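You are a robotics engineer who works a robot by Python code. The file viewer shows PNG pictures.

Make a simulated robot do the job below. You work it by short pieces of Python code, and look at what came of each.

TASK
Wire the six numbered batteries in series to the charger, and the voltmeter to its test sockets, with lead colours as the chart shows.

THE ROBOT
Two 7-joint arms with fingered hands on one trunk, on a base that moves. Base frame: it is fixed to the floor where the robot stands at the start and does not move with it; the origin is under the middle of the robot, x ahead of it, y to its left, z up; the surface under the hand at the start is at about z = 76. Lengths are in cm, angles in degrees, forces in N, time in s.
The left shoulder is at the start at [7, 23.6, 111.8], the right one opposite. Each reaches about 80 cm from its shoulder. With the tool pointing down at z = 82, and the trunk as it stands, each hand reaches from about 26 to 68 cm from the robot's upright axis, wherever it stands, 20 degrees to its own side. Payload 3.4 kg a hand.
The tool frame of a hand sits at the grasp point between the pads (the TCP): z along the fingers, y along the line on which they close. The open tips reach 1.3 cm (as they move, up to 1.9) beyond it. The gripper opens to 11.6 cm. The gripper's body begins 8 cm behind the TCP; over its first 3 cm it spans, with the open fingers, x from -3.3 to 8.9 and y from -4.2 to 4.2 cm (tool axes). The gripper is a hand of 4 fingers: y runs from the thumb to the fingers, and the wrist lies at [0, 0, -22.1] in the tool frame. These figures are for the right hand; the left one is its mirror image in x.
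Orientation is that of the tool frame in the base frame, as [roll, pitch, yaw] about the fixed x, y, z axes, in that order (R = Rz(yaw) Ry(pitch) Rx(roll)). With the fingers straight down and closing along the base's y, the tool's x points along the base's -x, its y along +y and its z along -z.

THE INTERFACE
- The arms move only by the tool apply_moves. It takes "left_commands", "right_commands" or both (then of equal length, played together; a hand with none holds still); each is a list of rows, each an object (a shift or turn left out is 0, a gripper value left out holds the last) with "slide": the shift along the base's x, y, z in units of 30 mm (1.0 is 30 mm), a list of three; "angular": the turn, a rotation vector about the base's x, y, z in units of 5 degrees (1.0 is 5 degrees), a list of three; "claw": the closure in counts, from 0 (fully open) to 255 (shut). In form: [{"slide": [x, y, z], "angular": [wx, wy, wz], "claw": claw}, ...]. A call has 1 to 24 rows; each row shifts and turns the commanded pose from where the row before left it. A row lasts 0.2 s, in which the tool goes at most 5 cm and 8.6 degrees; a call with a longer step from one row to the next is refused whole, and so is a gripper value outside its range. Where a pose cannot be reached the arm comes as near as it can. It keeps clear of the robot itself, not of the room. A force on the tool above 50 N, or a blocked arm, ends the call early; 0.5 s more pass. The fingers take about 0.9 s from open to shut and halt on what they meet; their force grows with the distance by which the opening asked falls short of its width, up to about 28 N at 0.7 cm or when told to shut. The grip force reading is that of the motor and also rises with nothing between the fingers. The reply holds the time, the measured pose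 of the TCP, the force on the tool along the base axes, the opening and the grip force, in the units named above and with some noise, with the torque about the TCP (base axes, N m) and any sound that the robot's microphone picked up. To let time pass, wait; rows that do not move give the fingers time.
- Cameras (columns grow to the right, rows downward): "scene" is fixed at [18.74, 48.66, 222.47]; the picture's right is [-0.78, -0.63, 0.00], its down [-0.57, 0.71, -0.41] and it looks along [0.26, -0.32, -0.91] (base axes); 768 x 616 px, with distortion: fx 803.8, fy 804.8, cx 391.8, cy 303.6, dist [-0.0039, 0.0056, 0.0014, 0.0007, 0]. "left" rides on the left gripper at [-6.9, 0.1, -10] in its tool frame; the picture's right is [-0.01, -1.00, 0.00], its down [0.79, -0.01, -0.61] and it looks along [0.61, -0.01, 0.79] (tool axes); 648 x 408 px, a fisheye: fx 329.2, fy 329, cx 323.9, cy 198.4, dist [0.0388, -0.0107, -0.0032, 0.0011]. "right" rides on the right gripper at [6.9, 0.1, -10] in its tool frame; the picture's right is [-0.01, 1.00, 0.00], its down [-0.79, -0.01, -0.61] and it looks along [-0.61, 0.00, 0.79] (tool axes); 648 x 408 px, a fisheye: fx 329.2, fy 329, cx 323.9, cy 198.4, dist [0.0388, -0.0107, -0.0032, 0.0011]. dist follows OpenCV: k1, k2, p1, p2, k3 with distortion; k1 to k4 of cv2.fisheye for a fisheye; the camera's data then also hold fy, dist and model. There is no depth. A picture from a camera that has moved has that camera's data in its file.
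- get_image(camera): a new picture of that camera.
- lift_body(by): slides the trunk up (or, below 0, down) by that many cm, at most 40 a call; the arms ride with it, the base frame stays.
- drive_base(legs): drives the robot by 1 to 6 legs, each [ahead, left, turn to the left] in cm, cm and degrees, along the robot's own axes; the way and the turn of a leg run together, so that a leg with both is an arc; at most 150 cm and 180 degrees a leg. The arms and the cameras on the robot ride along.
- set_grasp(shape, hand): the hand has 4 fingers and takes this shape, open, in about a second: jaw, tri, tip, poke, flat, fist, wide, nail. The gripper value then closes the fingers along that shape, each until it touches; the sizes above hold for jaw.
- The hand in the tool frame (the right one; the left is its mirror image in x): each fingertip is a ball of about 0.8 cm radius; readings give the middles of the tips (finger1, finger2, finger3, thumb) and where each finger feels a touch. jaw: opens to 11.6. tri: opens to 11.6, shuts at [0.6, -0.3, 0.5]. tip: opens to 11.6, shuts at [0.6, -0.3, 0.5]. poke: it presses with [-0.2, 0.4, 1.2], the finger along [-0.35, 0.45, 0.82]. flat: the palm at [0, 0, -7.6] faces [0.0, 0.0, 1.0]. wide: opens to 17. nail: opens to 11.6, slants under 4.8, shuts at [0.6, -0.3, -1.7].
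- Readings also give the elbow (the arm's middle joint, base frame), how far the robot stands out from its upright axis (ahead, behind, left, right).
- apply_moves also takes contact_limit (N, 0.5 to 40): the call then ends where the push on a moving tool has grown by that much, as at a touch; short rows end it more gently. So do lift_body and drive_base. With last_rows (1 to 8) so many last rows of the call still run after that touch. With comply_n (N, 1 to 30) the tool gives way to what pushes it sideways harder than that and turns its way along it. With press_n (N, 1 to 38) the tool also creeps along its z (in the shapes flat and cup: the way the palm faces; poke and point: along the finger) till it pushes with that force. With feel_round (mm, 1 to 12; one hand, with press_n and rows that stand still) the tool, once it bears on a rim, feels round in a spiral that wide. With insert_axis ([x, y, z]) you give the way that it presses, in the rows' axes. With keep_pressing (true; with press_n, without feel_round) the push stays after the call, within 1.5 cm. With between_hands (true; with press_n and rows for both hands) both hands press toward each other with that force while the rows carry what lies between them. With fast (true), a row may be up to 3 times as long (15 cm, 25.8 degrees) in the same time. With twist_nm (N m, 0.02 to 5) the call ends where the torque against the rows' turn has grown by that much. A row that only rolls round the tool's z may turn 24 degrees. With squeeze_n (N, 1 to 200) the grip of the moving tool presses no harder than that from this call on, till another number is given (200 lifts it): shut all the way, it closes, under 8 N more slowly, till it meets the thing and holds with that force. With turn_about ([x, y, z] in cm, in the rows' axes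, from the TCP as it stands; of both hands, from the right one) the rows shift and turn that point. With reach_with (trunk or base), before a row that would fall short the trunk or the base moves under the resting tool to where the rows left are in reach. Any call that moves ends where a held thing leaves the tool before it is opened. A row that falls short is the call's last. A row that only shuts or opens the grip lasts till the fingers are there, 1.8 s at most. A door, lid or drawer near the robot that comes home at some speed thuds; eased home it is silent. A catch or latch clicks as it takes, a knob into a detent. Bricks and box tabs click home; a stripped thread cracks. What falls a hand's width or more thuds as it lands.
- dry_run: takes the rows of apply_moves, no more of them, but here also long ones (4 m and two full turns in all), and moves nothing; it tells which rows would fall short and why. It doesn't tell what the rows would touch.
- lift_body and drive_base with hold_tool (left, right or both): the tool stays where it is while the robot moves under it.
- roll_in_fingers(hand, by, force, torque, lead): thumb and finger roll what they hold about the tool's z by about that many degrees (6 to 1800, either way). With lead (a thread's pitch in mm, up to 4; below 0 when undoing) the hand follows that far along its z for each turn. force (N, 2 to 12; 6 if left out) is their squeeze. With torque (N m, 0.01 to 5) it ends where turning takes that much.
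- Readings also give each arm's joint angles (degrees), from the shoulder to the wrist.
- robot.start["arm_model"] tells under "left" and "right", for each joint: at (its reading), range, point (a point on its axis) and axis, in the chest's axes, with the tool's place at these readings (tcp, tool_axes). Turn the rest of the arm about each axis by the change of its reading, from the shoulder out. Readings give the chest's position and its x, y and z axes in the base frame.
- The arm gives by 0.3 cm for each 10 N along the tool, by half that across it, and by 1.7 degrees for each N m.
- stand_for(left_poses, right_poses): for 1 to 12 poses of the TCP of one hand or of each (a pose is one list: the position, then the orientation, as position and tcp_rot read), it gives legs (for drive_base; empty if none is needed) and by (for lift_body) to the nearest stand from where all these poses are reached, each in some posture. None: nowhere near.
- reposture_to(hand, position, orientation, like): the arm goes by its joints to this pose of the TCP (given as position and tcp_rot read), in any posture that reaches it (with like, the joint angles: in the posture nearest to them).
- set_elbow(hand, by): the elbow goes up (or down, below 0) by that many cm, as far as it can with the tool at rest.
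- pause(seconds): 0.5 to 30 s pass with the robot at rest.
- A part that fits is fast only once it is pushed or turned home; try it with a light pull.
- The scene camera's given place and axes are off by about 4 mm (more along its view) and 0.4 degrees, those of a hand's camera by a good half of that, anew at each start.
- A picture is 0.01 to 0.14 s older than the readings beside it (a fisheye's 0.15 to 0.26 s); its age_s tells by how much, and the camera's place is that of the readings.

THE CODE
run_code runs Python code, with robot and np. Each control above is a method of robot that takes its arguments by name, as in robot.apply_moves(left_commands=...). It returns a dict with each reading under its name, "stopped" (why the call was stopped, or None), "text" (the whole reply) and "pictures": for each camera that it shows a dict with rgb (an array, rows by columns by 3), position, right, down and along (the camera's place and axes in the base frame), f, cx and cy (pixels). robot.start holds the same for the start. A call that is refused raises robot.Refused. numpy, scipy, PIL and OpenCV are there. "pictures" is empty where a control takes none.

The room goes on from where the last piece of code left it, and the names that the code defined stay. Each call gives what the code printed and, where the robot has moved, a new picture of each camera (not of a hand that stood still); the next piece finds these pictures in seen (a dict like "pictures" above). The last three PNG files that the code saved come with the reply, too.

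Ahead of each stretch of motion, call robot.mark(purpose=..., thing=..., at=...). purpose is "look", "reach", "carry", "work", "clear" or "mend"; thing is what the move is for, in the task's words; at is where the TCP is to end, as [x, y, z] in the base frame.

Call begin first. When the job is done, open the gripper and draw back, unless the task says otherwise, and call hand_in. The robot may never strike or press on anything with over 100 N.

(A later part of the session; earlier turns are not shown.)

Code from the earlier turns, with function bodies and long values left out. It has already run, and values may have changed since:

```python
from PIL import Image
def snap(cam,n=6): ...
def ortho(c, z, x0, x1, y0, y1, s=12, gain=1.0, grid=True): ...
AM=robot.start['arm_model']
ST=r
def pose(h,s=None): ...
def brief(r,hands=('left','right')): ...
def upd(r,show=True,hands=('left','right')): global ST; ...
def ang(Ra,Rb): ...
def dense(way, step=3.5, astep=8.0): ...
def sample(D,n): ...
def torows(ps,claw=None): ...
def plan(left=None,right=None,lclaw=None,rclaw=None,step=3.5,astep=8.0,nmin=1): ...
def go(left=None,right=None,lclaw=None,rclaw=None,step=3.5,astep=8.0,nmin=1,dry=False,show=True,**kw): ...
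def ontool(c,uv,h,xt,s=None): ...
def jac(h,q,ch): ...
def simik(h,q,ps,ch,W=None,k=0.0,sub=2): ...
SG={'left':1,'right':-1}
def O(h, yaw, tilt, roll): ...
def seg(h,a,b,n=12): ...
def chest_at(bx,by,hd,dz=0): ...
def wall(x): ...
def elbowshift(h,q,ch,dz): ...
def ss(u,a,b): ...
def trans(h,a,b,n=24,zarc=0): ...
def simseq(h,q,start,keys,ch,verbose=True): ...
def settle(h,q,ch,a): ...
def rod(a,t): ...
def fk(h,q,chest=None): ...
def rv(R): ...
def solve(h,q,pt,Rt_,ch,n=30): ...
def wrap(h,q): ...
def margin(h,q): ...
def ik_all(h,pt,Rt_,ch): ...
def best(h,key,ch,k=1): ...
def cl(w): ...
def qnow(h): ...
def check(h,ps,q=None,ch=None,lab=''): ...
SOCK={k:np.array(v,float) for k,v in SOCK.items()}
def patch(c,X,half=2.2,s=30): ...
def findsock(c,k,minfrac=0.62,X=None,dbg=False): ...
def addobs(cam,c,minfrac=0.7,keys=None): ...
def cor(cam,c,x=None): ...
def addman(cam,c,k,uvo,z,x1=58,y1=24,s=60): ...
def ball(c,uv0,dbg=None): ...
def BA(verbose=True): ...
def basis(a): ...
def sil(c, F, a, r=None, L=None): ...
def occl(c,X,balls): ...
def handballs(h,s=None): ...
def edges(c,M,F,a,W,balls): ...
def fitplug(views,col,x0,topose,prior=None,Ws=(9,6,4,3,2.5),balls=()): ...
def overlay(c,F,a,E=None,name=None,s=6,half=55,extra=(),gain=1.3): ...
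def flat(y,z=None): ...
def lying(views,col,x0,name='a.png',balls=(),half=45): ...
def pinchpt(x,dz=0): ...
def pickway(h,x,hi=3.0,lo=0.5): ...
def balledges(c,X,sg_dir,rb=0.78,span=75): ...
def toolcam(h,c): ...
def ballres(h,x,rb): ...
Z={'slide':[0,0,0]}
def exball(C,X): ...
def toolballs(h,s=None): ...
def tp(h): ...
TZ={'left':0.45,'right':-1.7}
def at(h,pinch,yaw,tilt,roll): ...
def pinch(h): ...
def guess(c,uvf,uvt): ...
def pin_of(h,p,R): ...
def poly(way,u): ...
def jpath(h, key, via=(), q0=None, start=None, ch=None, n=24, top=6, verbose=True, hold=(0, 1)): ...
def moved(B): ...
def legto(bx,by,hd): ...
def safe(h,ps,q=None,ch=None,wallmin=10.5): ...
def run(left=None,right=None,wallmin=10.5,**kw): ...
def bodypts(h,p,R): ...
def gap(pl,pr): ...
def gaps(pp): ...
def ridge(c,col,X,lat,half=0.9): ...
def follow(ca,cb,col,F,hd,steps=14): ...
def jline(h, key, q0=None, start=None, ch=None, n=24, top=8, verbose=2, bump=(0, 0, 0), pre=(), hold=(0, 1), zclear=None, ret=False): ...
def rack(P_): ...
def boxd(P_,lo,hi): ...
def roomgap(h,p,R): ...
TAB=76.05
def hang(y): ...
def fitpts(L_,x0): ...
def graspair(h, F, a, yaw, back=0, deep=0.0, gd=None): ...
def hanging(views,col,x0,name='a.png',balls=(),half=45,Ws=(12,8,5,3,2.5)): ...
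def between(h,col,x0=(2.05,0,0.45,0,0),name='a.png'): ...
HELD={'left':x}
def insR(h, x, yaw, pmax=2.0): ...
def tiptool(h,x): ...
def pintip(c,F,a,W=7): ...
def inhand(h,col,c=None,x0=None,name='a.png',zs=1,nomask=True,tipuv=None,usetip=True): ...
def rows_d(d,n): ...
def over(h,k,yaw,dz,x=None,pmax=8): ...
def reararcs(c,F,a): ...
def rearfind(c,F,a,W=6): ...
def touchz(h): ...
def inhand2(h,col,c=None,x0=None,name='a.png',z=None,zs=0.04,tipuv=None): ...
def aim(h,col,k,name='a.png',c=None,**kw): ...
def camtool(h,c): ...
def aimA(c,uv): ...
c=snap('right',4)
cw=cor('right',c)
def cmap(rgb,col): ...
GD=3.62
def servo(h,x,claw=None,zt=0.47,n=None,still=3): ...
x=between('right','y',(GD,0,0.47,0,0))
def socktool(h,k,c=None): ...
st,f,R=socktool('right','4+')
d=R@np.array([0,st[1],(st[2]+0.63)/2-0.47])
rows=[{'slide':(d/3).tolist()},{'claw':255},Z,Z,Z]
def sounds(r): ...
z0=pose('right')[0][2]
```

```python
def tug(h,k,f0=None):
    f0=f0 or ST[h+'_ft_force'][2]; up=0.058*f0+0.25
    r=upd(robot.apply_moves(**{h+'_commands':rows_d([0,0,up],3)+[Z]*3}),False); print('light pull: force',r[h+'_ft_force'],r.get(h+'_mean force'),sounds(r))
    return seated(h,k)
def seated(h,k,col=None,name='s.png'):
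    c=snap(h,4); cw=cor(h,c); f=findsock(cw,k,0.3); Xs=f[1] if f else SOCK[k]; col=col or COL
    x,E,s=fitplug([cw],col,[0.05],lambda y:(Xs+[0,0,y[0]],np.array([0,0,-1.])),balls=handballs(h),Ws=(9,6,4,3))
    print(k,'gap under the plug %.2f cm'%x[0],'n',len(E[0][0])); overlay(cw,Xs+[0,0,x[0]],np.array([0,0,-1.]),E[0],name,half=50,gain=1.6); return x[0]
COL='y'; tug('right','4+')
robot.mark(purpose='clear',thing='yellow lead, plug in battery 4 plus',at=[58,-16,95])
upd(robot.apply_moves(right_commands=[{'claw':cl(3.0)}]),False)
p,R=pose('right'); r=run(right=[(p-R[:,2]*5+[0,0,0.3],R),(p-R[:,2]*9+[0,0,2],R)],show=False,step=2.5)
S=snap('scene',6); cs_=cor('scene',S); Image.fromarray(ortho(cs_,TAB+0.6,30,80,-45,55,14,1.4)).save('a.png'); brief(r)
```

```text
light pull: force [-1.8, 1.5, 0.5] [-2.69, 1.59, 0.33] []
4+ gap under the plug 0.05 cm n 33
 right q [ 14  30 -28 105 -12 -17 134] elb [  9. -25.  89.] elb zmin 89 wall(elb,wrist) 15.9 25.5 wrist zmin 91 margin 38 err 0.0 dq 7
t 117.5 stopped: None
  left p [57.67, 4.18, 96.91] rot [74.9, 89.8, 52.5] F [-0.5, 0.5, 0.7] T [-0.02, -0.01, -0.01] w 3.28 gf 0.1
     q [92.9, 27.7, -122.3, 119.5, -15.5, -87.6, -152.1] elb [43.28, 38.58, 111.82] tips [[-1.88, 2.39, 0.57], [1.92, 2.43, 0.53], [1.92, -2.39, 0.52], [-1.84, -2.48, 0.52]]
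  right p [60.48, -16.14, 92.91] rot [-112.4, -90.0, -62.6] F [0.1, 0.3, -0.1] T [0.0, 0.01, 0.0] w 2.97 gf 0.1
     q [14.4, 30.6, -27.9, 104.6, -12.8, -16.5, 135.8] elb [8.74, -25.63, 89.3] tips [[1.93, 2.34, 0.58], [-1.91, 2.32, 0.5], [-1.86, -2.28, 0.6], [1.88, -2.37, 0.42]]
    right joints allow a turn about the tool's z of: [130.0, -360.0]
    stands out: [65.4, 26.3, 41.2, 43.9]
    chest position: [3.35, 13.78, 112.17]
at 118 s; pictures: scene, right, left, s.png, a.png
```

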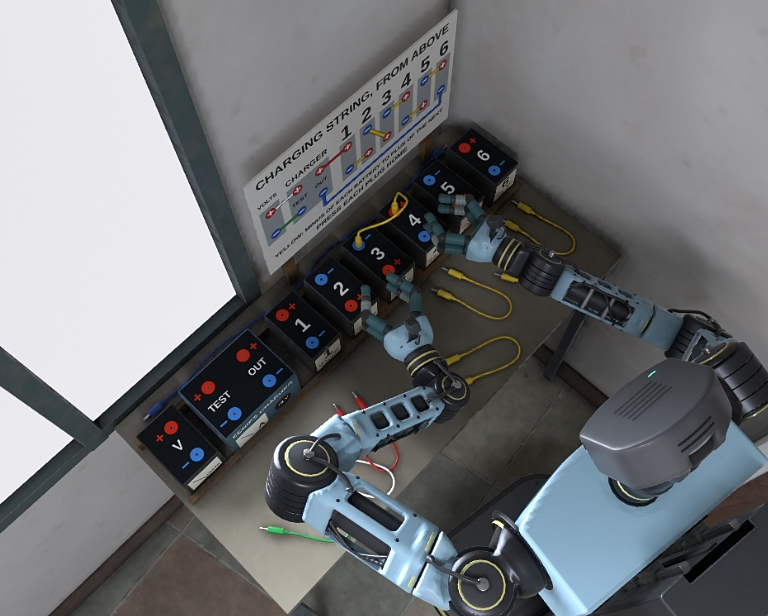

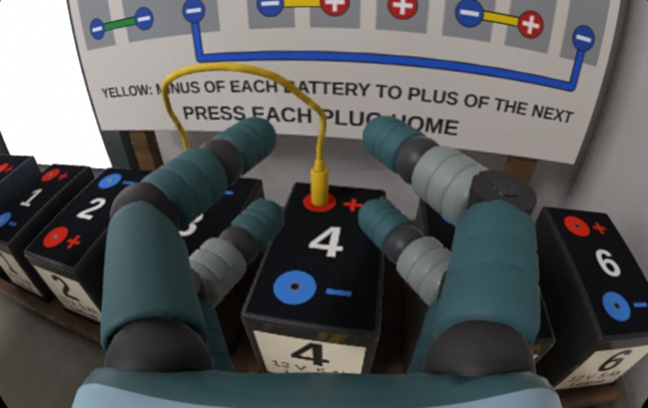

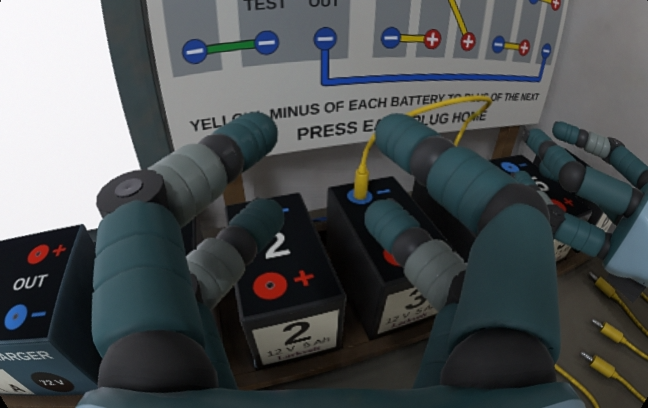

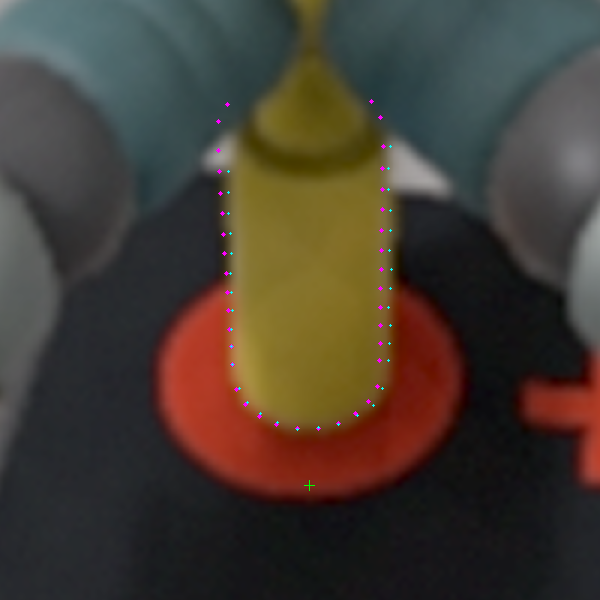

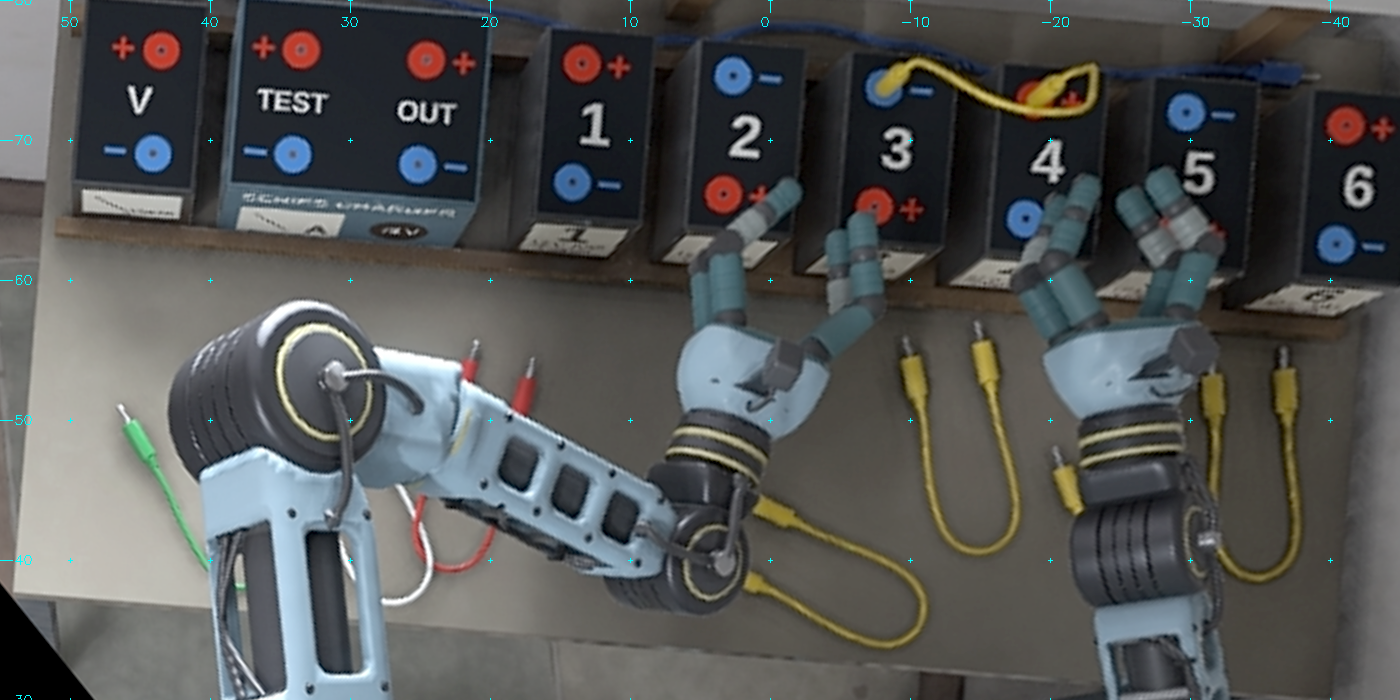

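```python
import inspect
names='snap cor proj ray onz tri ortho crop findsock toolcam camtool socktool cmap guess lying flat hanging hang fitpts between tp tiptool inhand inhand2 aim insR over graspair servo seated tug sounds handballs toolballs upd brief pose pinch at pinchpt pickway cl rows_d plan go run check safe gaps roomgap fk simik ik_all best jpath jline chest_at chest_of wall legto'.split()
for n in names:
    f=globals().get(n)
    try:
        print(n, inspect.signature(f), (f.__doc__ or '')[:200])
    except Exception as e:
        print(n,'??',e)
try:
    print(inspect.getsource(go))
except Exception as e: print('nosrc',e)
c=snap('scene',3)
from PIL import Image
Image.fromarray(np.clip(c['rgb'],0,255).astype(np.uint8)).resize((1536,1232),Image.LANCZOS).save('scene.png')
print(ST.keys()); print(O, GD, TZ)
```

```text
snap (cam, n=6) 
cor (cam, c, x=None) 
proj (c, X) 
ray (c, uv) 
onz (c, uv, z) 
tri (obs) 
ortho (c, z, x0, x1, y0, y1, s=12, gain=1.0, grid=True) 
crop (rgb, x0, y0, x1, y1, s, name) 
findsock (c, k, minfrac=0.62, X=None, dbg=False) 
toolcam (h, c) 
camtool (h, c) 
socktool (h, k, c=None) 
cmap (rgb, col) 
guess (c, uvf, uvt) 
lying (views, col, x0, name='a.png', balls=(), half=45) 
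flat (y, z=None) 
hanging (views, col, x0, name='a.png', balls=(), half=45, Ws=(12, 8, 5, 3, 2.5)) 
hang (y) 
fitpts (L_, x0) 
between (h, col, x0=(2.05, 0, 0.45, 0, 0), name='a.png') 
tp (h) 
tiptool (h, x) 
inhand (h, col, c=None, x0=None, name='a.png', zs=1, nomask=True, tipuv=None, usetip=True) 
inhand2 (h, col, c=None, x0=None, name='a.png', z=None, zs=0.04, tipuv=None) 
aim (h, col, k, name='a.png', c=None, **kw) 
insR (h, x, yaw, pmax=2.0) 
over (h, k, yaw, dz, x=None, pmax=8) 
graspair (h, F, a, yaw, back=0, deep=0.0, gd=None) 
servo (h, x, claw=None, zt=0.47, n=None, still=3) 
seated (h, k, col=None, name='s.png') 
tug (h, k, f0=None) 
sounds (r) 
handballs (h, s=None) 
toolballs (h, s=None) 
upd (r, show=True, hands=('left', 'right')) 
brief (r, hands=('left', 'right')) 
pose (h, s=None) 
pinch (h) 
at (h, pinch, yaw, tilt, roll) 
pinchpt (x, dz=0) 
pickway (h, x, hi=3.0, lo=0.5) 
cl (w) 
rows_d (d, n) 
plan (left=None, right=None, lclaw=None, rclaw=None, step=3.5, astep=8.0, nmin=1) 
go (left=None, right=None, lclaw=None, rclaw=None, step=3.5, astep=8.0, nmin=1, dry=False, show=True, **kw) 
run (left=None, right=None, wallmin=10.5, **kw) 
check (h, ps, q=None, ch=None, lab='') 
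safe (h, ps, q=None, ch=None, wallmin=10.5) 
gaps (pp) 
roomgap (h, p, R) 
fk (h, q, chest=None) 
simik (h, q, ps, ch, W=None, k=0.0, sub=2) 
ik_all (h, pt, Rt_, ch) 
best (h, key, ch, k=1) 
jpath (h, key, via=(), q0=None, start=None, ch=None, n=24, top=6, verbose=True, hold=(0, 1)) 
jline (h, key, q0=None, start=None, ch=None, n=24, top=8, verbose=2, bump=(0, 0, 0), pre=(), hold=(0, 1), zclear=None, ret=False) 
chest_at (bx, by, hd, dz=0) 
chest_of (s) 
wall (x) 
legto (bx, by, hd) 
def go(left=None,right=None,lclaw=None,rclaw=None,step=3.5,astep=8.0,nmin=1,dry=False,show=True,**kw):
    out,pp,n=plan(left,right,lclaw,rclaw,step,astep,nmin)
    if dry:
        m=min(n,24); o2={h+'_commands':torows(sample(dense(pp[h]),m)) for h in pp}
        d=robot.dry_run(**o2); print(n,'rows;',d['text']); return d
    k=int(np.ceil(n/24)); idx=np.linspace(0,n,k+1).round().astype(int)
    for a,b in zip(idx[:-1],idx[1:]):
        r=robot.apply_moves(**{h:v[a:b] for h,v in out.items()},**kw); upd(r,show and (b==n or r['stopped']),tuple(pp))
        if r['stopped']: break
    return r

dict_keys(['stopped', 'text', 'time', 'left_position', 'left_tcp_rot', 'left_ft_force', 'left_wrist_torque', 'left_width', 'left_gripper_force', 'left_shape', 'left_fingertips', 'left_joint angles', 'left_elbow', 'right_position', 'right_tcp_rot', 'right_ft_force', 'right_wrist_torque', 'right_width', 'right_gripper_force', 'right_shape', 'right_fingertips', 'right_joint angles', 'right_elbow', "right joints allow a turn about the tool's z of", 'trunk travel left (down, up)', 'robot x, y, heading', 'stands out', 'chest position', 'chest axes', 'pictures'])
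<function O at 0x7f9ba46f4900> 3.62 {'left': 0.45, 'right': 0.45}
at 118 s; pictures: scene.png
```

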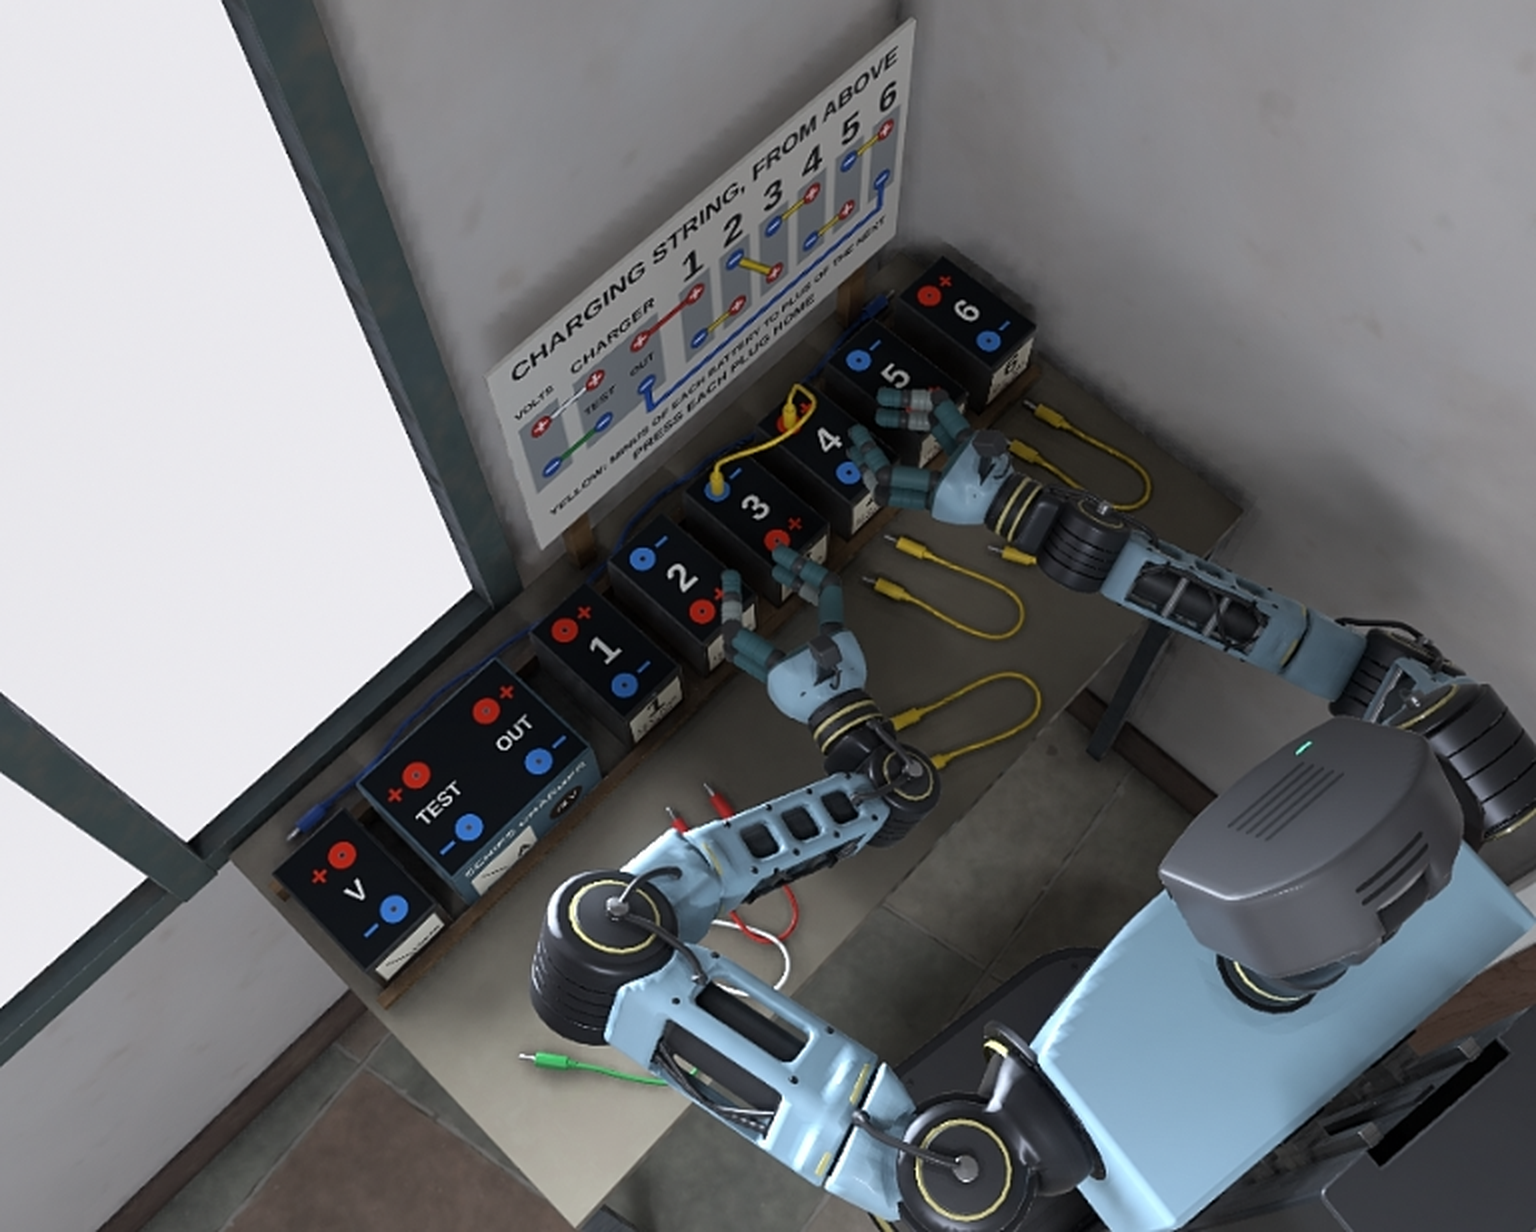

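```python
print(SG, SOCK, AM['left']['range'], AM['right']['range'])
cl_=snap('left',3); cr_=snap('right',3)
Image.fromarray(np.vstack([cl_['rgb'],cr_['rgb']])).resize((1296,1632),Image.LANCZOS).save('hands.png')
```

```text
{'left': 1, 'right': -1} {'V+': array([73.51, 43.76, 84.  ]), 'T+': array([72.76, 34.5 , 86.01]), 'O+': array([72.08, 26.12, 86.02]), '1+': array([72.24, 15.47, 85.02]), '2+': array([63.43,  5.93, 85.01]), '3+': array([62.6 , -4.24, 85.01]), '4+': array([ 69.77, -15.04,  85.02]), '5+': array([ 60.95, -24.56,  85.02]), '6+': array([ 68.05, -35.96,  85.02]), 'V-': array([66.51, 44.33, 84.  ]), 'T-': array([65.77, 35.05, 86.01]), 'O-': array([65.09, 26.7 , 86.01]), '1-': array([64.24, 16.12, 85.02]), '2-': array([71.41,  5.29, 85.02]), '3-': array([70.6 , -4.88, 85.02]), '4-': array([ 61.78, -14.39,  85.02]), '5-': array([ 68.95, -25.21,  85.02]), '6-': array([ 60.06, -35.31,  85.02])} [[-66.0, 170.0], [-23.0, 147.0], [-147.0, 147.0], [2.0, 144.0], [-164.0, 164.0], [-115.0, 115.0], [-172.0, 172.0]] [[-66.0, 170.0], [-23.0, 147.0], [-147.0, 147.0], [2.0, 144.0], [-164.0, 164.0], [-115.0, 115.0], [-172.0, 172.0]]
at 118 s; pictures: hands.png
```

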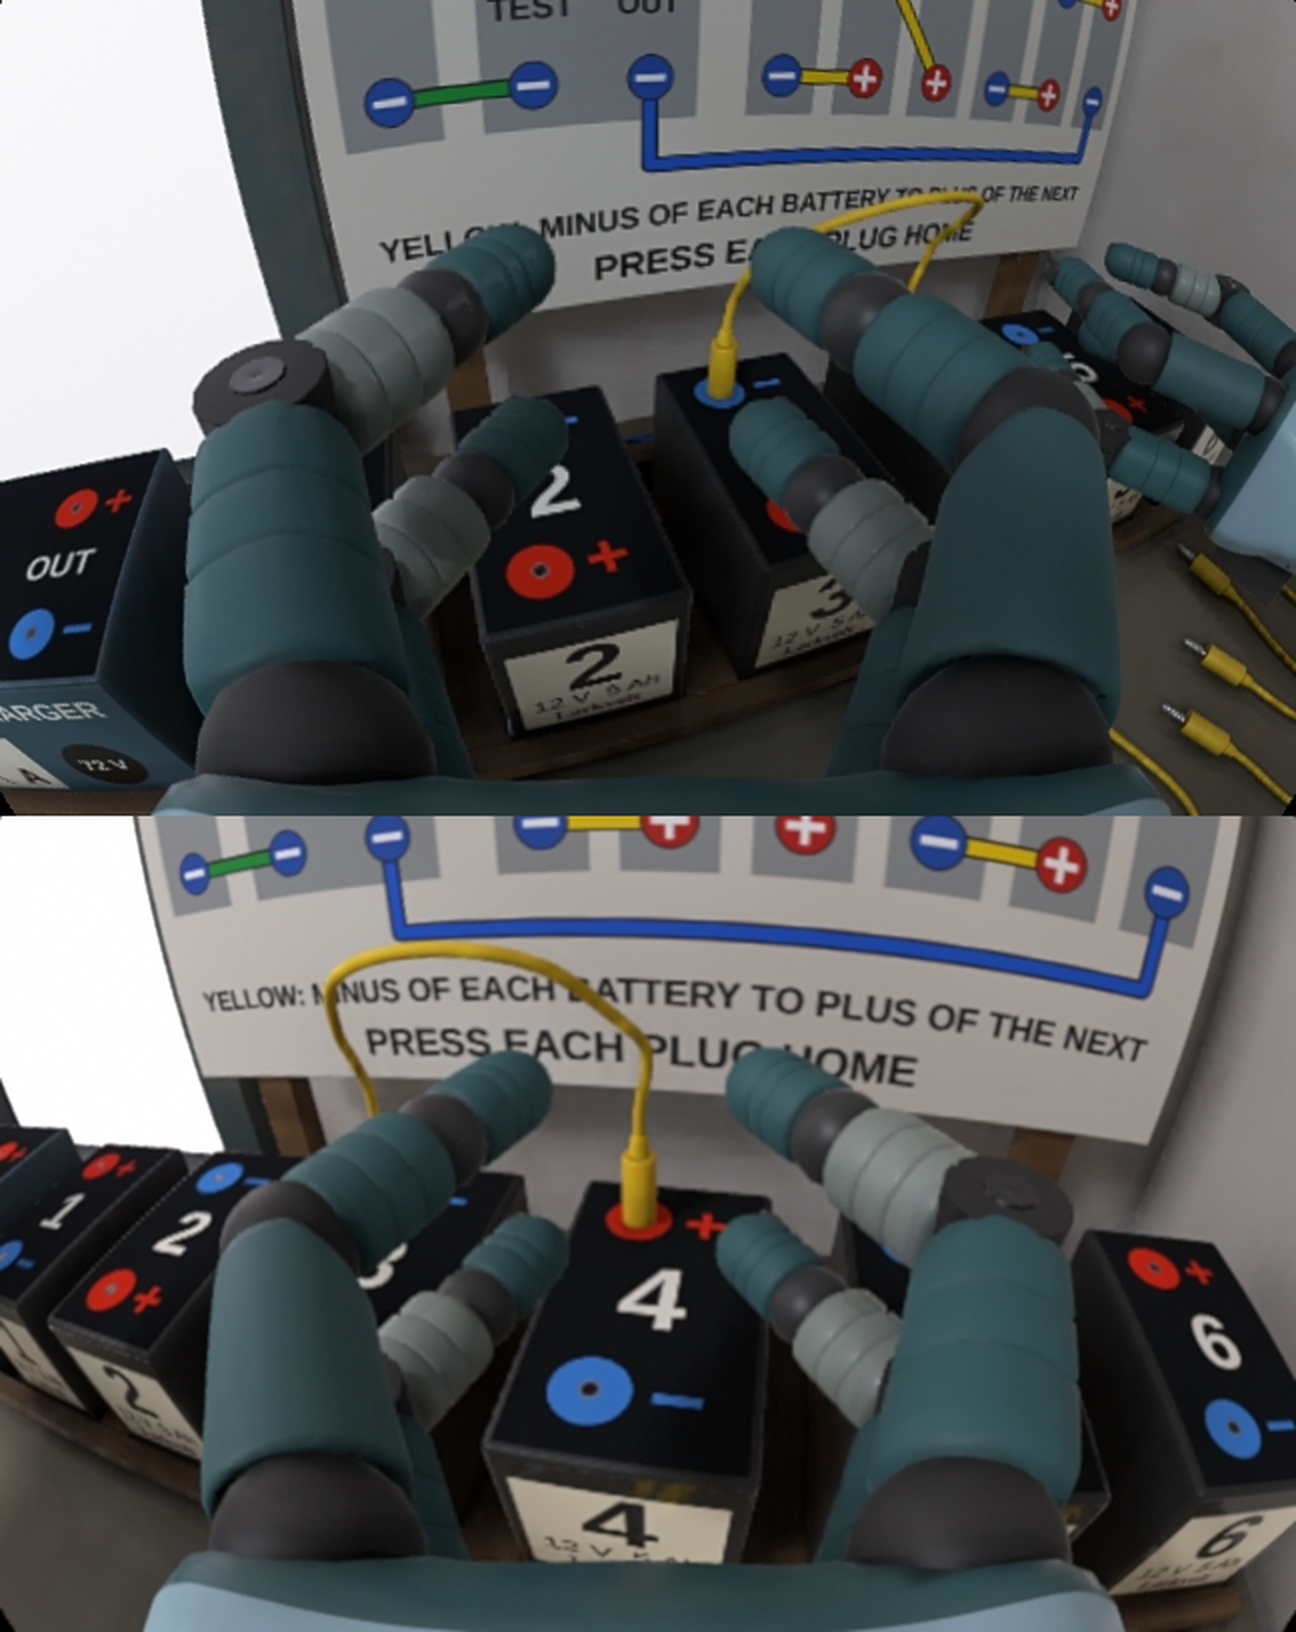

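```python
def qnow_(h): return np.array(ST[h+'_joint angles'],float)
def ride(h,ch,q=None):
    q=qnow(h) if q is None else q
    return fk(h,q,ch)[:2]
def ev(h,q,ps,ch):
    off=ps[0][0]-fk(h,q,ch)[0]; off=off if np.linalg.norm(off)<1.5 else 0*off
    o=simik(h,q,[(p-off,R) for p,R in ps],ch,sub=1); E=np.array([x[1] for x in o]); Q=np.array([q]+[x[0] for x in o])
    return dict(q=Q[-1],E=E[-1],zmin=E[:,2].min(),wall=min(E[:,1]-wall(E[:,0])),mg=min(margin(h,x) for x in Q[1:]),mge=margin(h,Q[-1]),err=max(x[2]+x[3]/3 for x in o),dq=np.abs(np.diff(Q,axis=0)).max(),tot=np.abs(np.diff(Q,axis=0)).sum())
def fmt(e): return 'q %s elb %s zmin %.0f wall %.1f margin %.0f err %.1f dq %.0f'%(e['q'].round().astype(int),e['E'].round(),e['zmin'],e['wall'],e['mg'],e['err'],e['dq'])
def line(a,ws,n=None):
    D=dense([a]+list(ws)); return sample(D,n or max(1,int(np.ceil(D[2][-1]))))
import time
t0=time.time()
for st in [(3.1,13.5,-15),(7,12,-25),(5,12,-30),(9,14,-32)]:
    ch=chest_at(*st); print('stand',st)
    s0=ride('right',ch); print(' right rides to',s0[0], 'left',ride('left',ch)[0], 'elb',fk('right',qnow('right'),ch)[2][3])
    ps,q1=jpath('right',(49.9,-11,82,11,0,0),via=[(52,-11,94)],start=s0,ch=ch,verbose=1,top=4)
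    e=ev('right',q1,line(ps[-1],[at('right',(49.9,-11,77),11,0,0)]),ch); print('  down',fmt(e))
    ps2,q2=jpath('right',(56,-14,106,0,90,180),via=[(50,-11,92)],q0=e['q'],start=at('right',(49.9,-11,77),11,0,0),ch=ch,verbose=1,top=4,hold=(0.15,1))
    e=ev('right',q2,line(ps2[-1],[at('right',SOCK['6+']+[0,0,10],-3,90,180),at('right',SOCK['6+']+[0,0,3],-3,90,180)]),ch); print('  6+',fmt(e))
    e=ev('left',qnow('left'),line(ride('left',ch),[at('left',(56,-7,97),-30,90,180),at('left',SOCK['5-']+[0,0,10],-33,90,180),at('left',SOCK['5-']+[0,0,2.5],-33,90,180)]),ch); print('  left 5-',fmt(e))
print(time.time()-t0)
```

```text
stand (3.1, 13.5, -15)
 right rides to [ 60.09 -16.59  92.92] left [57.45  3.74 96.95] elb [  8.67 -25.73  88.98]
right 169 q [  70   32  -77   90 -107   92  120] elb [ 23. -29. 104.] zmin 89 wall 9.5 margin 23 err 0.0 turn 194 tiltmax 102 dq 9
  down q [  66   31  -79   87 -110   87  118] elb [ 23. -28. 102.] zmin 102 wall 13.5 margin 25 err 0.0 dq 3
right 240 q [ 21  27 -22 129   1 -50 121] elb [ 12. -25.  89.] zmin 89 wall 6.6 margin 15 err 0.0 turn 200 tiltmax 107 dq 13
  6+ q [ 40  36 -39  61  26   7 113] elb [ 16. -30.  95.] zmin 90 wall 10.1 margin 20 err 0.0 dq 10
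  left 5- q [  58  -22  -73   29  -58  -34 -157] elb [ 33.  17. 100.] zmin 100 wall 59.2 margin 1 err 5.9 dq 24
stand (7, 12, -25)
 right rides to [ 57.89 -27.53  92.92] left [58.83 -7.05 96.95] elb [  5.67 -27.6   88.98]
right 188 q [  75   21  -84   89 -104   90  121] elb [ 24. -30. 105.] zmin 89 wall 8.7 margin 25 err 0.0 turn 200 tiltmax 104 dq 9
  down q [  71   20  -87   85 -108   85  120] elb [ 23. -29. 103.] zmin 103 wall 12.9 margin 27 err 0.0 dq 3
right 243 q [ 30  26 -38 128  -3 -51 129] elb [ 12. -28.  91.] zmin 90 wall 6.3 margin 16 err 0.0 turn 200 tiltmax 108 dq 13
  6+ q [ 42  26 -43  62  12   5 122] elb [ 16. -30.  94.] zmin 91 wall 9.4 margin 20 err 0.0 dq 10
  left 5- q [  75  -10 -118   44  -15  -54 -144] elb [ 43.  13. 104.] zmin 104 wall 57.0 margin 13 err 0.0 dq 12
stand (5, 12, -30)
 right rides to [ 52.26 -31.81  92.92] left [ 54.97 -11.5   96.95] elb [  0.22 -27.34  88.98]
right 174 q [ 80   9 -90  75 -99  86 115] elb [ 22. -27. 107.] zmin 89 wall 9.7 margin 29 err 0.0 turn 202 tiltmax 104 dq 8
  down q [  76    8  -93   71 -102   81  114] elb [ 22. -26. 105.] zmin 105 wall 15.7 margin 31 err 0.0 dq 3
right 212 q [ 48  28 -55 119  -4 -48 145] elb [ 11. -31.  96.] zmin 92 wall 7.4 margin 25 err 0.0 turn 197 tiltmax 103 dq 11
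  6+ q [ 52  12 -45  41  -7  13 137] elb [ 17. -27.  97.] zmin 96 wall 9.1 margin 26 err 0.0 dq 13
  left 5- q [  77   -1 -119   50  -15  -56 -143] elb [ 44.  13. 104.] zmin 104 wall 56.9 margin 18 err 0.0 dq 11
stand (9, 14, -32)
 right rides to [ 54.7  -31.44  92.92] left [ 58.12 -11.23  96.95] elb [  2.85 -25.14  88.98]
right 157 q [  77   16  -87   86 -102   88  117] elb [ 22. -28. 106.] zmin 89 wall 11.0 margin 27 err 0.0 turn 205 tiltmax 104 dq 9
  down q [  73   15  -90   82 -106   83  116] elb [ 22. -27. 104.] zmin 104 wall 14.7 margin 29 err 0.0 dq 3
right 199 q [ 44  33 -53 126  -1 -48 143] elb [ 11. -30.  96.] zmin 92 wall 8.5 margin 18 err 0.0 turn 197 tiltmax 104 dq 12
  6+ q [ 49  20 -50  52   0  11 136] elb [ 17. -27.  96.] zmin 96 wall 9.9 margin 23 err 0.0 dq 11
  left 5- q [  77   -2 -118   56  -13  -63 -146] elb [ 48.  14. 104.] zmin 104 wall 57.8 margin 12 err 0.0 dq 10
1.2287492752075195
at 118 s; pictures: none, as the robot has not moved
```

```python
def holdsim(h,q,p,ch0,st1,st0,n=8):
    # joints after the robot moves from stand st0 to st1 under a resting tool
    E=[];mg=99;err=0
    off=p[0]-fk(h,q,chest_at(*st0))[0]
    for u in np.linspace(0,1,n+1)[1:]:
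        ch=chest_at(*(np.array(st0)+(np.array(st1)-st0)*u)); a=fk(h,q,ch)[:2]
        o=simik(h,q,[a,(p[0]-off,p[1])],ch,sub=2)[-1]; q=o[0]; E.append(o[1]); mg=min(mg,margin(h,q)); err=max(err,o[2]+o[3]/3)
    E=np.array(E); return dict(q=q,E=E[-1],zmin=E[:,2].min(),wall=min(E[:,1]-wall(E[:,0])),mg=mg,mge=margin(h,q),err=err,dq=0,tot=0)
def pen(e,w=12): return max(0,w-e['wall'])*10+max(0,12-e['mg'])*3+e['err']*100+max(0,87-e['zmin'])*8
res=[]; t0=time.time()
for dz in (0,8,16,22):
  for bx in (5,10,15):
    for by in (8,13,18):
      for hd in (-10,-20,-30,-40):
        st=(bx,by,hd,dz); ch=chest_at(*st); s0=ride('right',ch)
        try:
            ps,q1=jpath('right',(49.9,-11,82,11,0,0),via=[(52,-11,94+dz/3)],start=s0,ch=ch,verbose=0,top=4,n=16)
            e1=ev('right',qnow('right'),[s0]+ps+[at('right',(49.9,-11,77),11,0,0)],ch)
            sp=at('right',(49.9,-11,77),11,0,0)
            ps2,q2=jpath('right',(58,-14,106,-3,90,180),via=[(50,-11,92)],q0=e1['q'],start=sp,ch=ch,verbose=0,top=4,hold=(0.15,1),n=16)
            e2=ev('right',e1['q'],[sp]+ps2,ch)
            e3=ev('right',e2['q'],line(ps2[-1],[at('right',SOCK['6+']+[0,0,10],-5,90,180),at('right',SOCK['6+']+[0,0,2.5],-5,90,180)]),ch)
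            e4=ev('left',qnow('left'),line(ride('left',ch),[at('left',(57,-7,97),-30,90,180),at('left',SOCK['5-']+[0,0,10],-33,90,180),at('left',SOCK['5-']+[0,0,2.5],-33,90,180)]),ch)
        except Exception as ex: continue
        res.append((pen(e1)+pen(e2)+pen(e3)+pen(e4),st,e1,e2,e3,e4))
res.sort(key=lambda x:x[0]); print(time.time()-t0,len(res))
for r_ in res[:8]:
    print('%.0f'%r_[0],r_[1]); [print('    ',fmt(e)) for e in r_[2:]]
```

```text
36.16937255859375 127
29 (10, 18, -30, 0)
     q [  69   24  -84   87 -109   86  112] elb [ 21. -26. 103.] zmin 89 wall 13.5 margin 24 err 0.0 dq 13
     q [ 34  31 -40 124   3 -46 131] elb [ 12. -25.  93.] zmin 91 wall 11.4 margin 20 err 0.0 dq 18
     q [ 51  26 -56  50  20  14 124] elb [ 17. -25.  97.] zmin 93 wall 13.8 margin 25 err 0.0 dq 10
     q [  71  -18 -118   29  -13  -52 -146] elb [ 42.  14. 102.] zmin 102 wall 57.4 margin 5 err 0.0 dq 14
34 (15, 18, -30, 0)
     q [  61   32  -78  101 -115   91  116] elb [ 22. -27. 100.] zmin 89 wall 12.2 margin 18 err 0.0 dq 15
     q [ 21  30 -29 135   6 -49 122] elb [ 13. -22.  90.] zmin 90 wall 11.0 margin 9 err 0.0 dq 22
     q [ 42  37 -52  68  32  10 112] elb [ 17. -27.  96.] zmin 91 wall 12.8 margin 14 err 0.0 dq 9
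     q [  73  -15 -116   45  -11  -64 -150] elb [ 49.  14. 103.] zmin 103 wall 58.6 margin 8 err 0.0 dq 12
34 (15, 18, -40, 0)
     q [  69   17  -86   89 -110   87  111] elb [ 21. -25. 102.] zmin 89 wall 14.0 margin 23 err 0.0 dq 13
     q [ 52  36 -60 125   0 -44 150] elb [ 11. -28.  98.] zmin 91 wall 12.9 margin 19 err 0.0 dq 18
     q [ 51  18 -54  50  -3  15 141] elb [ 18. -23.  96.] zmin 96 wall 13.0 margin 22 err 0.0 dq 11
     q [  77    2 -116   65  -10  -75 -149] elb [ 55.  13. 104.] zmin 104 wall 58.0 margin 1 err 0.0 dq 13
48 (10, 13, -40, 0)
     q [  76    2  -95   74 -102   81  112] elb [ 22. -25. 105.] zmin 89 wall 11.2 margin 25 err 0.0 dq 13
     q [ 45  16 -56 116  -4 -48 137] elb [ 12. -27.  94.] zmin 89 wall 9.6 margin 26 err 0.0 dq 18
     q [ 53   6 -53  40   2  14 131] elb [ 17. -25.  97.] zmin 94 wall 12.4 margin 29 err 0.0 dq 11
     q [  80   13 -119   75  -12  -74 -146] elb [ 53.  12. 106.] zmin 106 wall 57.1 margin 7 err 0.0 dq 9
64 (10, 13, -30, 8)
     q [  63   15  -92   79 -114   77  116] elb [ 23. -27. 108.] zmin 97 wall 9.8 margin 32 err 0.0 dq 12
     q [ 16  17 -39 121 -13 -38 124] elb [  9. -21.  95.] zmin 95 wall 8.4 margin 23 err 0.0 dq 17
     q [ 41  13 -38  40   0  21 123] elb [ 19. -24. 101.] zmin 95 wall 14.1 margin 28 err 0.0 dq 12
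     q [  63  -13 -123   32  -20  -57 -136] elb [ 43.  11. 107.] zmin 107 wall 55.0 margin 10 err 0.0 dq 14
65 (15, 13, -40, 8)
     q [  63    9  -95   82 -115   78  115] elb [ 23. -27. 107.] zmin 97 wall 10.6 margin 32 err 0.0 dq 12
     q [ 23  21 -52 123 -15 -38 133] elb [  9. -23.  96.] zmin 96 wall 9.7 margin 21 err 0.0 dq 17
     q [ 41   7 -42  40  -9  22 129] elb [ 19. -23. 101.] zmin 97 wall 14.6 margin 26 err 0.0 dq 12
     q [  58    9 -103   64  -33  -74 -151] elb [ 54.  13. 105.] zmin 105 wall 57.8 margin 3 err 0.0 dq 24
67 (10, 18, -40, 0)
     q [  74    7  -92   73 -104   82  105] elb [ 20. -22. 104.] zmin 89 wall 15.2 margin 28 err 0.0 dq 12
     q [ 60  30 -66 114  -2 -41 155] elb [ 10. -28. 100.] zmin 92 wall 13.4 margin 17 err 0.0 dq 17
     q [ 63  -1 -51  14  -7  29 140] elb [ 21. -19. 101.] zmin 100 wall 13.4 margin 12 err 0.6 dq 16
     q [  77    3 -117   57  -10  -67 -147] elb [ 50.  14. 105.] zmin 105 wall 58.0 margin 9 err 0.0 dq 11
74 (5, 13, -30, 0)
     q [  75    9  -92   71 -102   81  112] elb [ 22. -25. 105.] zmin 89 wall 10.5 margin 29 err 0.0 dq 12
     q [ 52  26 -58 114  -7 -50 149] elb [ 13. -30.  97.] zmin 93 wall 7.8 margin 23 err 0.0 dq 17
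     q [ 50   9 -38  39 -17  13 140] elb [ 17. -25.  96.] zmin 96 wall 10.2 margin 20 err 0.0 dq 11
     q [  76   -4 -119   45  -14  -54 -143] elb [ 43.  13. 104.] zmin 104 wall 56.8 margin 18 err 0.0 dq 12
at 118 s; pictures: none, as the robot has not moved
```

```python
def cyc(st,pick,turnat,air,kl,kr,yl,yr,qR=None,qL=None,sR=None,sL=None,viadown=None,verbose=False):
    ch=chest_at(*st); qR=qnow('right') if qR is None else qR; qL=qnow('left') if qL is None else qL
    sR=sR or fk('right',qR,ch)[:2]; sL=sL or fk('left',qL,ch)[:2]
    P=np.array(pick[:2]); hd=pick[2]
    ps,q1=jpath('right',(*P,82,hd,0,0),via=viadown or [(P[0]+3,max(P[1],-18),95)],q0=qR,start=sR,ch=ch,verbose=0,top=4,n=16)
    sp=at('right',(*P,77,),hd,0,0)
    e1=ev('right',qR,[sR]+ps+[sp],ch)
    ps2,q2=jpath('right',(*turnat,yr,90,180),via=[(P[0],P[1],90),(P[0]+3,max(P[1],-18),100)],q0=e1['q'],start=sp,ch=ch,verbose=0,top=4,hold=(0.2,1),n=16)
    e2=ev('right',e1['q'],[sp]+ps2,ch)
    wr=line(ps2[-1],[at('right',SOCK[kr]+[0,0,10],yr,90,180),at('right',SOCK[kr]+[0,0,2.5],yr,90,180),at('right',SOCK[kr]+[-9,0,7],yr,90,180)])
    e3=ev('right',e2['q'],wr,ch)
    wl=line(sL,[at('left',air,yl,90,180),at('left',SOCK[kl]+[0,0,10],yl,90,180),at('left',SOCK[kl]+[0,0,2.5],yl,90,180),at('left',SOCK[kl]+[-8,6,7],yl,90,180)])
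    e4=ev('left',qL,wl,ch)
    if verbose:
        for e in (e1,e2,e3,e4): print('    ',fmt(e))
    return sum(pen(e) for e in (e1,e2,e3,e4)),(e1,e2,e3,e4),wr[-1],wl[-1]
res=[]; t0=time.time()
for dz in (-5,0):
  for bx in (8,11,14):
    for by in (15,18,21):
      for hd in (-28,-34,-40):
        st=(bx,by,hd,dz)
        try:
            c1,E1,sR,sL=cyc(st,(41.5,-23,20),(59,-15,106),(58,-9,97),'5-','6+',-38,-7)
            c2,E2,_,_=cyc(st,(47.6,-31.8,2),(57,-15,106),(56,-9,97),'4-','5+',-38,-7,E1[2]['q'],E1[3]['q'],sR,sL)
        except Exception as ex: continue
        res.append((c1+c2,st,c1,c2,E1+E2))
res.sort(key=lambda x:x[0]); print(time.time()-t0,len(res))
for r_ in res[:5]:
    print('%.0f'%r_[0],r_[1:4]); [print('    ',fmt(e)) for e in r_[4]]
```

```text
code35:29: RuntimeWarning: invalid value encountered in arccos
  tiltmax=max(np.degrees(np.arccos(-R[2,2])) for p,R in ps)
47.624669790267944 54
20 ((11, 21, -34, 0), np.float64(4.7026317024279285), np.float64(15.09383523207116))
     q [  54   43  -64   94 -115   91   81] elb [  9. -27. 100.] zmin 90 wall 13.2 margin 18 err 0.0 dq 13
     q [ 49  37 -53 118  -1 -43 147] elb [ 11. -25.  98.] zmin 94 wall 12.3 margin 14 err 0.0 dq 18
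     q [ 42  42 -48  78   5   4 142] elb [  7. -25.  97.] zmin 97 wall 15.6 margin 25 err 0.0 dq 18
     q [  83    3 -115   82   -9  -78 -153] elb [ 52.  21. 108.] zmin 103 wall 59.9 margin 10 err 0.0 dq 20
     q [ 79  33 -95  60 -93  76  83] elb [ 17. -26. 107.] zmin 97 wall 11.3 margin 33 err 0.0 dq 8
     q [ 21  10 -23 123  11 -48 100] elb [ 12. -12.  88.] zmin 88 wall 11.2 margin 20 err 0.0 dq 16
     q [  6  33 -19 112  31 -14  93] elb [ -0. -17.  89.] zmin 88 wall 23.4 margin 26 err 0.0 dq 9
     q [  84   14 -119  114  -14 -100 -154] elb [ 55.  25. 108.] zmin 106 wall 66.9 margin 15 err 0.0 dq 10
21 ((14, 21, -40, 0), np.float64(9.75627082087977e-05), np.float64(20.656516543736437))
     q [  57   39  -68   94 -115   91   79] elb [  9. -26. 100.] zmin 90 wall 14.0 margin 18 err 0.0 dq 13
     q [ 57  37 -63 119  -2 -42 155] elb [ 10. -26. 100.] zmin 94 wall 13.3 margin 15 err 0.0 dq 18
     q [ 45  39 -53  77  -6   6 152] elb [  8. -25.  97.] zmin 96 wall 15.4 margin 16 err 0.0 dq 18
     q [  84    9 -116   91   -8  -87 -153] elb [ 56.  18. 108.] zmin 105 wall 60.3 margin 16 err 0.0 dq 12
     q [ 80  28 -97  60 -92  76  81] elb [ 17. -26. 107.] zmin 98 wall 12.1 margin 23 err 0.0 dq 7
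     q [ 27  17 -33 123  11 -46 111] elb [ 11. -16.  89.] zmin 89 wall 12.1 margin 20 err 0.0 dq 16
     q [ 12  38 -29 112  22 -12 107] elb [ -1. -18.  90.] zmin 89 wall 22.3 margin 25 err 0.0 dq 9
     q [  83   16 -120  119  -14 -110 -154] elb [ 58.  21. 107.] zmin 106 wall 64.8 margin 5 err 0.0 dq 9
37 ((11, 21, -40, -5), np.float64(19.006767415293368), np.float64(17.94192148177098))
     q [  66   35  -71   90 -109   94   80] elb [  9. -26.  98.] zmin 85 wall 13.6 margin 15 err 0.0 dq 13
     q [ 61  29 -58 112   9 -45 144] elb [ 11. -25.  96.] zmin 88 wall 12.8 margin 12 err 0.0 dq 19
     q [ 59  39 -65  75  26   2 130] elb [  7. -26.  96.] zmin 96 wall 14.7 margin 28 err 0.0 dq 21
     q [  90   14 -113   94   -4  -83 -156] elb [ 55.  20. 106.] zmin 103 wall 61.3 margin 13 err 0.0 dq 11
     q [  96   18 -122   52  -66   71   77] elb [ 18. -24. 108.] zmin 97 wall 11.5 margin 25 err 0.0 dq 7
     q [ 63  34 -60 117   9 -46 148] elb [ 10. -26.  97.] zmin 97 wall 11.2 margin 24 err 0.0 dq 12
     q [ 35  47 -49 112  -9 -18 154] elb [ -1. -24.  91.] zmin 89 wall 15.3 margin 18 err 0.0 dq 9
     q [  91   23 -117  124   -9 -105 -157] elb [ 57.  24. 106.] zmin 105 wall 66.6 margin 10 err 0.0 dq 9
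42 ((14, 21, -34, 0), np.float64(7.186525784777879e-06), np.float64(42.48235801709889))
     q [  48   48  -59  101 -116   93   81] elb [  9. -27. 100.] zmin 90 wall 13.1 margin 16 err 0.0 dq 14
     q [ 38  37 -43 125   2 -45 138] elb [ 11. -24.  95.] zmin 95 wall 12.4 margin 13 err 0.0 dq 19
     q [ 37  48 -46  85  17   4 130] elb [  7. -26.  97.] zmin 95 wall 15.2 margin 24 err 0.0 dq 13
     q [  83    1 -115   84   -9  -83 -154] elb [ 54.  20. 107.] zmin 104 wall 60.6 margin 12 err 0.0 dq 16
     q [ 78  40 -93  71 -95  77  86] elb [ 16. -28. 107.] zmin 98 wall 11.4 margin 33 err 0.0 dq 8
     q [ 13  -1 -16 129  15 -52  84] elb [14. -7. 86.] zmin 86 wall 11.1 margin 14 err 0.0 dq 20
     q [ -3  27  -9 118  49 -19  70] elb [  1. -14.  87.] zmin 86 wall 26.5 margin 19 err 0.0 dq 8
     q [  83   10 -119  115  -14 -105 -155] elb [ 57.  24. 107.] zmin 106 wall 66.2 margin 10 err 0.0 dq 10
48 ((8, 21, -34, -5), np.float64(19.91800824341991), np.float64(28.16227445431648))
     q [  65   40  -69   89 -109   94   82] elb [  9. -27.  98.] zmin 85 wall 12.9 margin 15 err 0.0 dq 13
     q [ 68  36 -64 111   6 -45 154] elb [ 11. -27.  99.] zmin 91 wall 11.8 margin 12 err 0.0 dq 19
     q [ 54  42 -58  76   8   1 145] elb [  7. -27.  95.] zmin 95 wall 14.2 margin 18 err 0.0 dq 21
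     q [  90    7 -113   84   -5  -74 -156] elb [ 50.  22. 106.] zmin 101 wall 60.7 margin 13 err 0.0 dq 16
     q [  91   25 -109   52  -78   76   79] elb [ 17. -25. 106.] zmin 96 wall 10.8 margin 30 err 0.0 dq 8
     q [ 54  33 -49 116   9 -48 140] elb [ 10. -25.  94.] zmin 94 wall 10.4 margin 25 err 0.0 dq 13
     q [ 27  46 -38 112  -3 -19 145] elb [ -1. -24.  90.] zmin 88 wall 16.1 margin 27 err 0.0 dq 9
     q [  92   20 -116  118   -9  -95 -157] elb [ 53.  28. 106.] zmin 104 wall 68.4 margin 12 err 0.0 dq 10
at 118 s; pictures: none, as the robot has not moved
```

```python
st=(11,20.3,-34,0); ch=chest_at(*st)
for u in np.linspace(0,1,5):
    c_=chest_at(*(np.array([3.09,13.49,-14.9,0])*(1-u)+np.array(st)*u))
    print([ (h,fk(h,qnow(h),c_)[0].round(1),round(roomgap(h,*fk(h,qnow(h),c_)[:2]),1)) for h in ('left','right')], fk('right',qnow('right'),c_)[2][3].round(1))
robot.mark(purpose='reach',thing='yellow lead for 5- to 6+',at=[42,-23,82])
r=upd(robot.drive_base(legs=[legto(*st[:3])])); print(r['robot x, y, heading'])
c=cor('scene',snap('scene',8)); im=ortho(c,TAB+0.6,28,62,-45,12,s=20,gain=1.6); (im if isinstance(im,Image.Image) else Image.fromarray(im)).save('o.png')
```

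```text
[('left', array([57.5,  3.8, 96.9]), 9.3), ('right', array([ 60.1, -16.5,  92.9]), 4.9)] [  8.7 -25.7  89. ]
[('left', array([58.4,  1. , 96.9]), 9.0), ('right', array([ 59.4, -19.4,  92.9]), 4.9)] [  7.4 -24.4  89. ]
[('left', array([59.1, -1.7, 96.9]), 8.9), ('right', array([ 58.3, -22.1,  92.9]), 4.9)] [  6.1 -22.7  89. ]
[('left', array([59.3, -4.2, 96.9]), 8.6), ('right', array([ 56.9, -24.6,  92.9]), 5.0)] [  4.8 -20.8  89. ]
[('left', array([59.2, -6.6, 96.9]), 8.5), ('right', array([ 55.1, -26.7,  92.9]), 5.5)] [  3.5 -18.6  89. ]
t 119.3 stopped: None
  left p [59.65, -5.99, 96.87] rot [74.9, 89.8, 33.8] F [0.3, 0.0, -0.2] T [0.01, -0.01, -0.02] w 3.28 gf 0.1
     q [92.9, 27.7, -122.3, 119.5, -15.5, -87.7, -152.1] elb [56.83, 31.0, 111.97] tips [[-1.88, 2.39, 0.57], [1.92, 2.43, 0.53], [1.92, -2.39, 0.52], [-1.84, -2.48, 0.52]]
  right p [55.61, -25.98, 93.02] rot [151.5, -90.0, 14.9] F [0.8, -0.2, 0.2] T [0.02, 0.0, -0.02] w 2.97 gf 0.1
     q [14.4, 30.6, -27.9, 104.5, -12.8, -16.4, 135.8] elb [3.88, -18.45, 89.23] tips [[1.93, 2.34, 0.58], [-1.91, 2.32, 0.5], [-1.86, -2.28, 0.6], [1.88, -2.37, 0.42]]
    stands out: [65.5, 26.3, 41.2, 43.8]
    chest position: [11.27, 20.53, 112.1]
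[10.59, 20.8, -33.6]
at 119 s; pictures: scene, right, left, o.png
```

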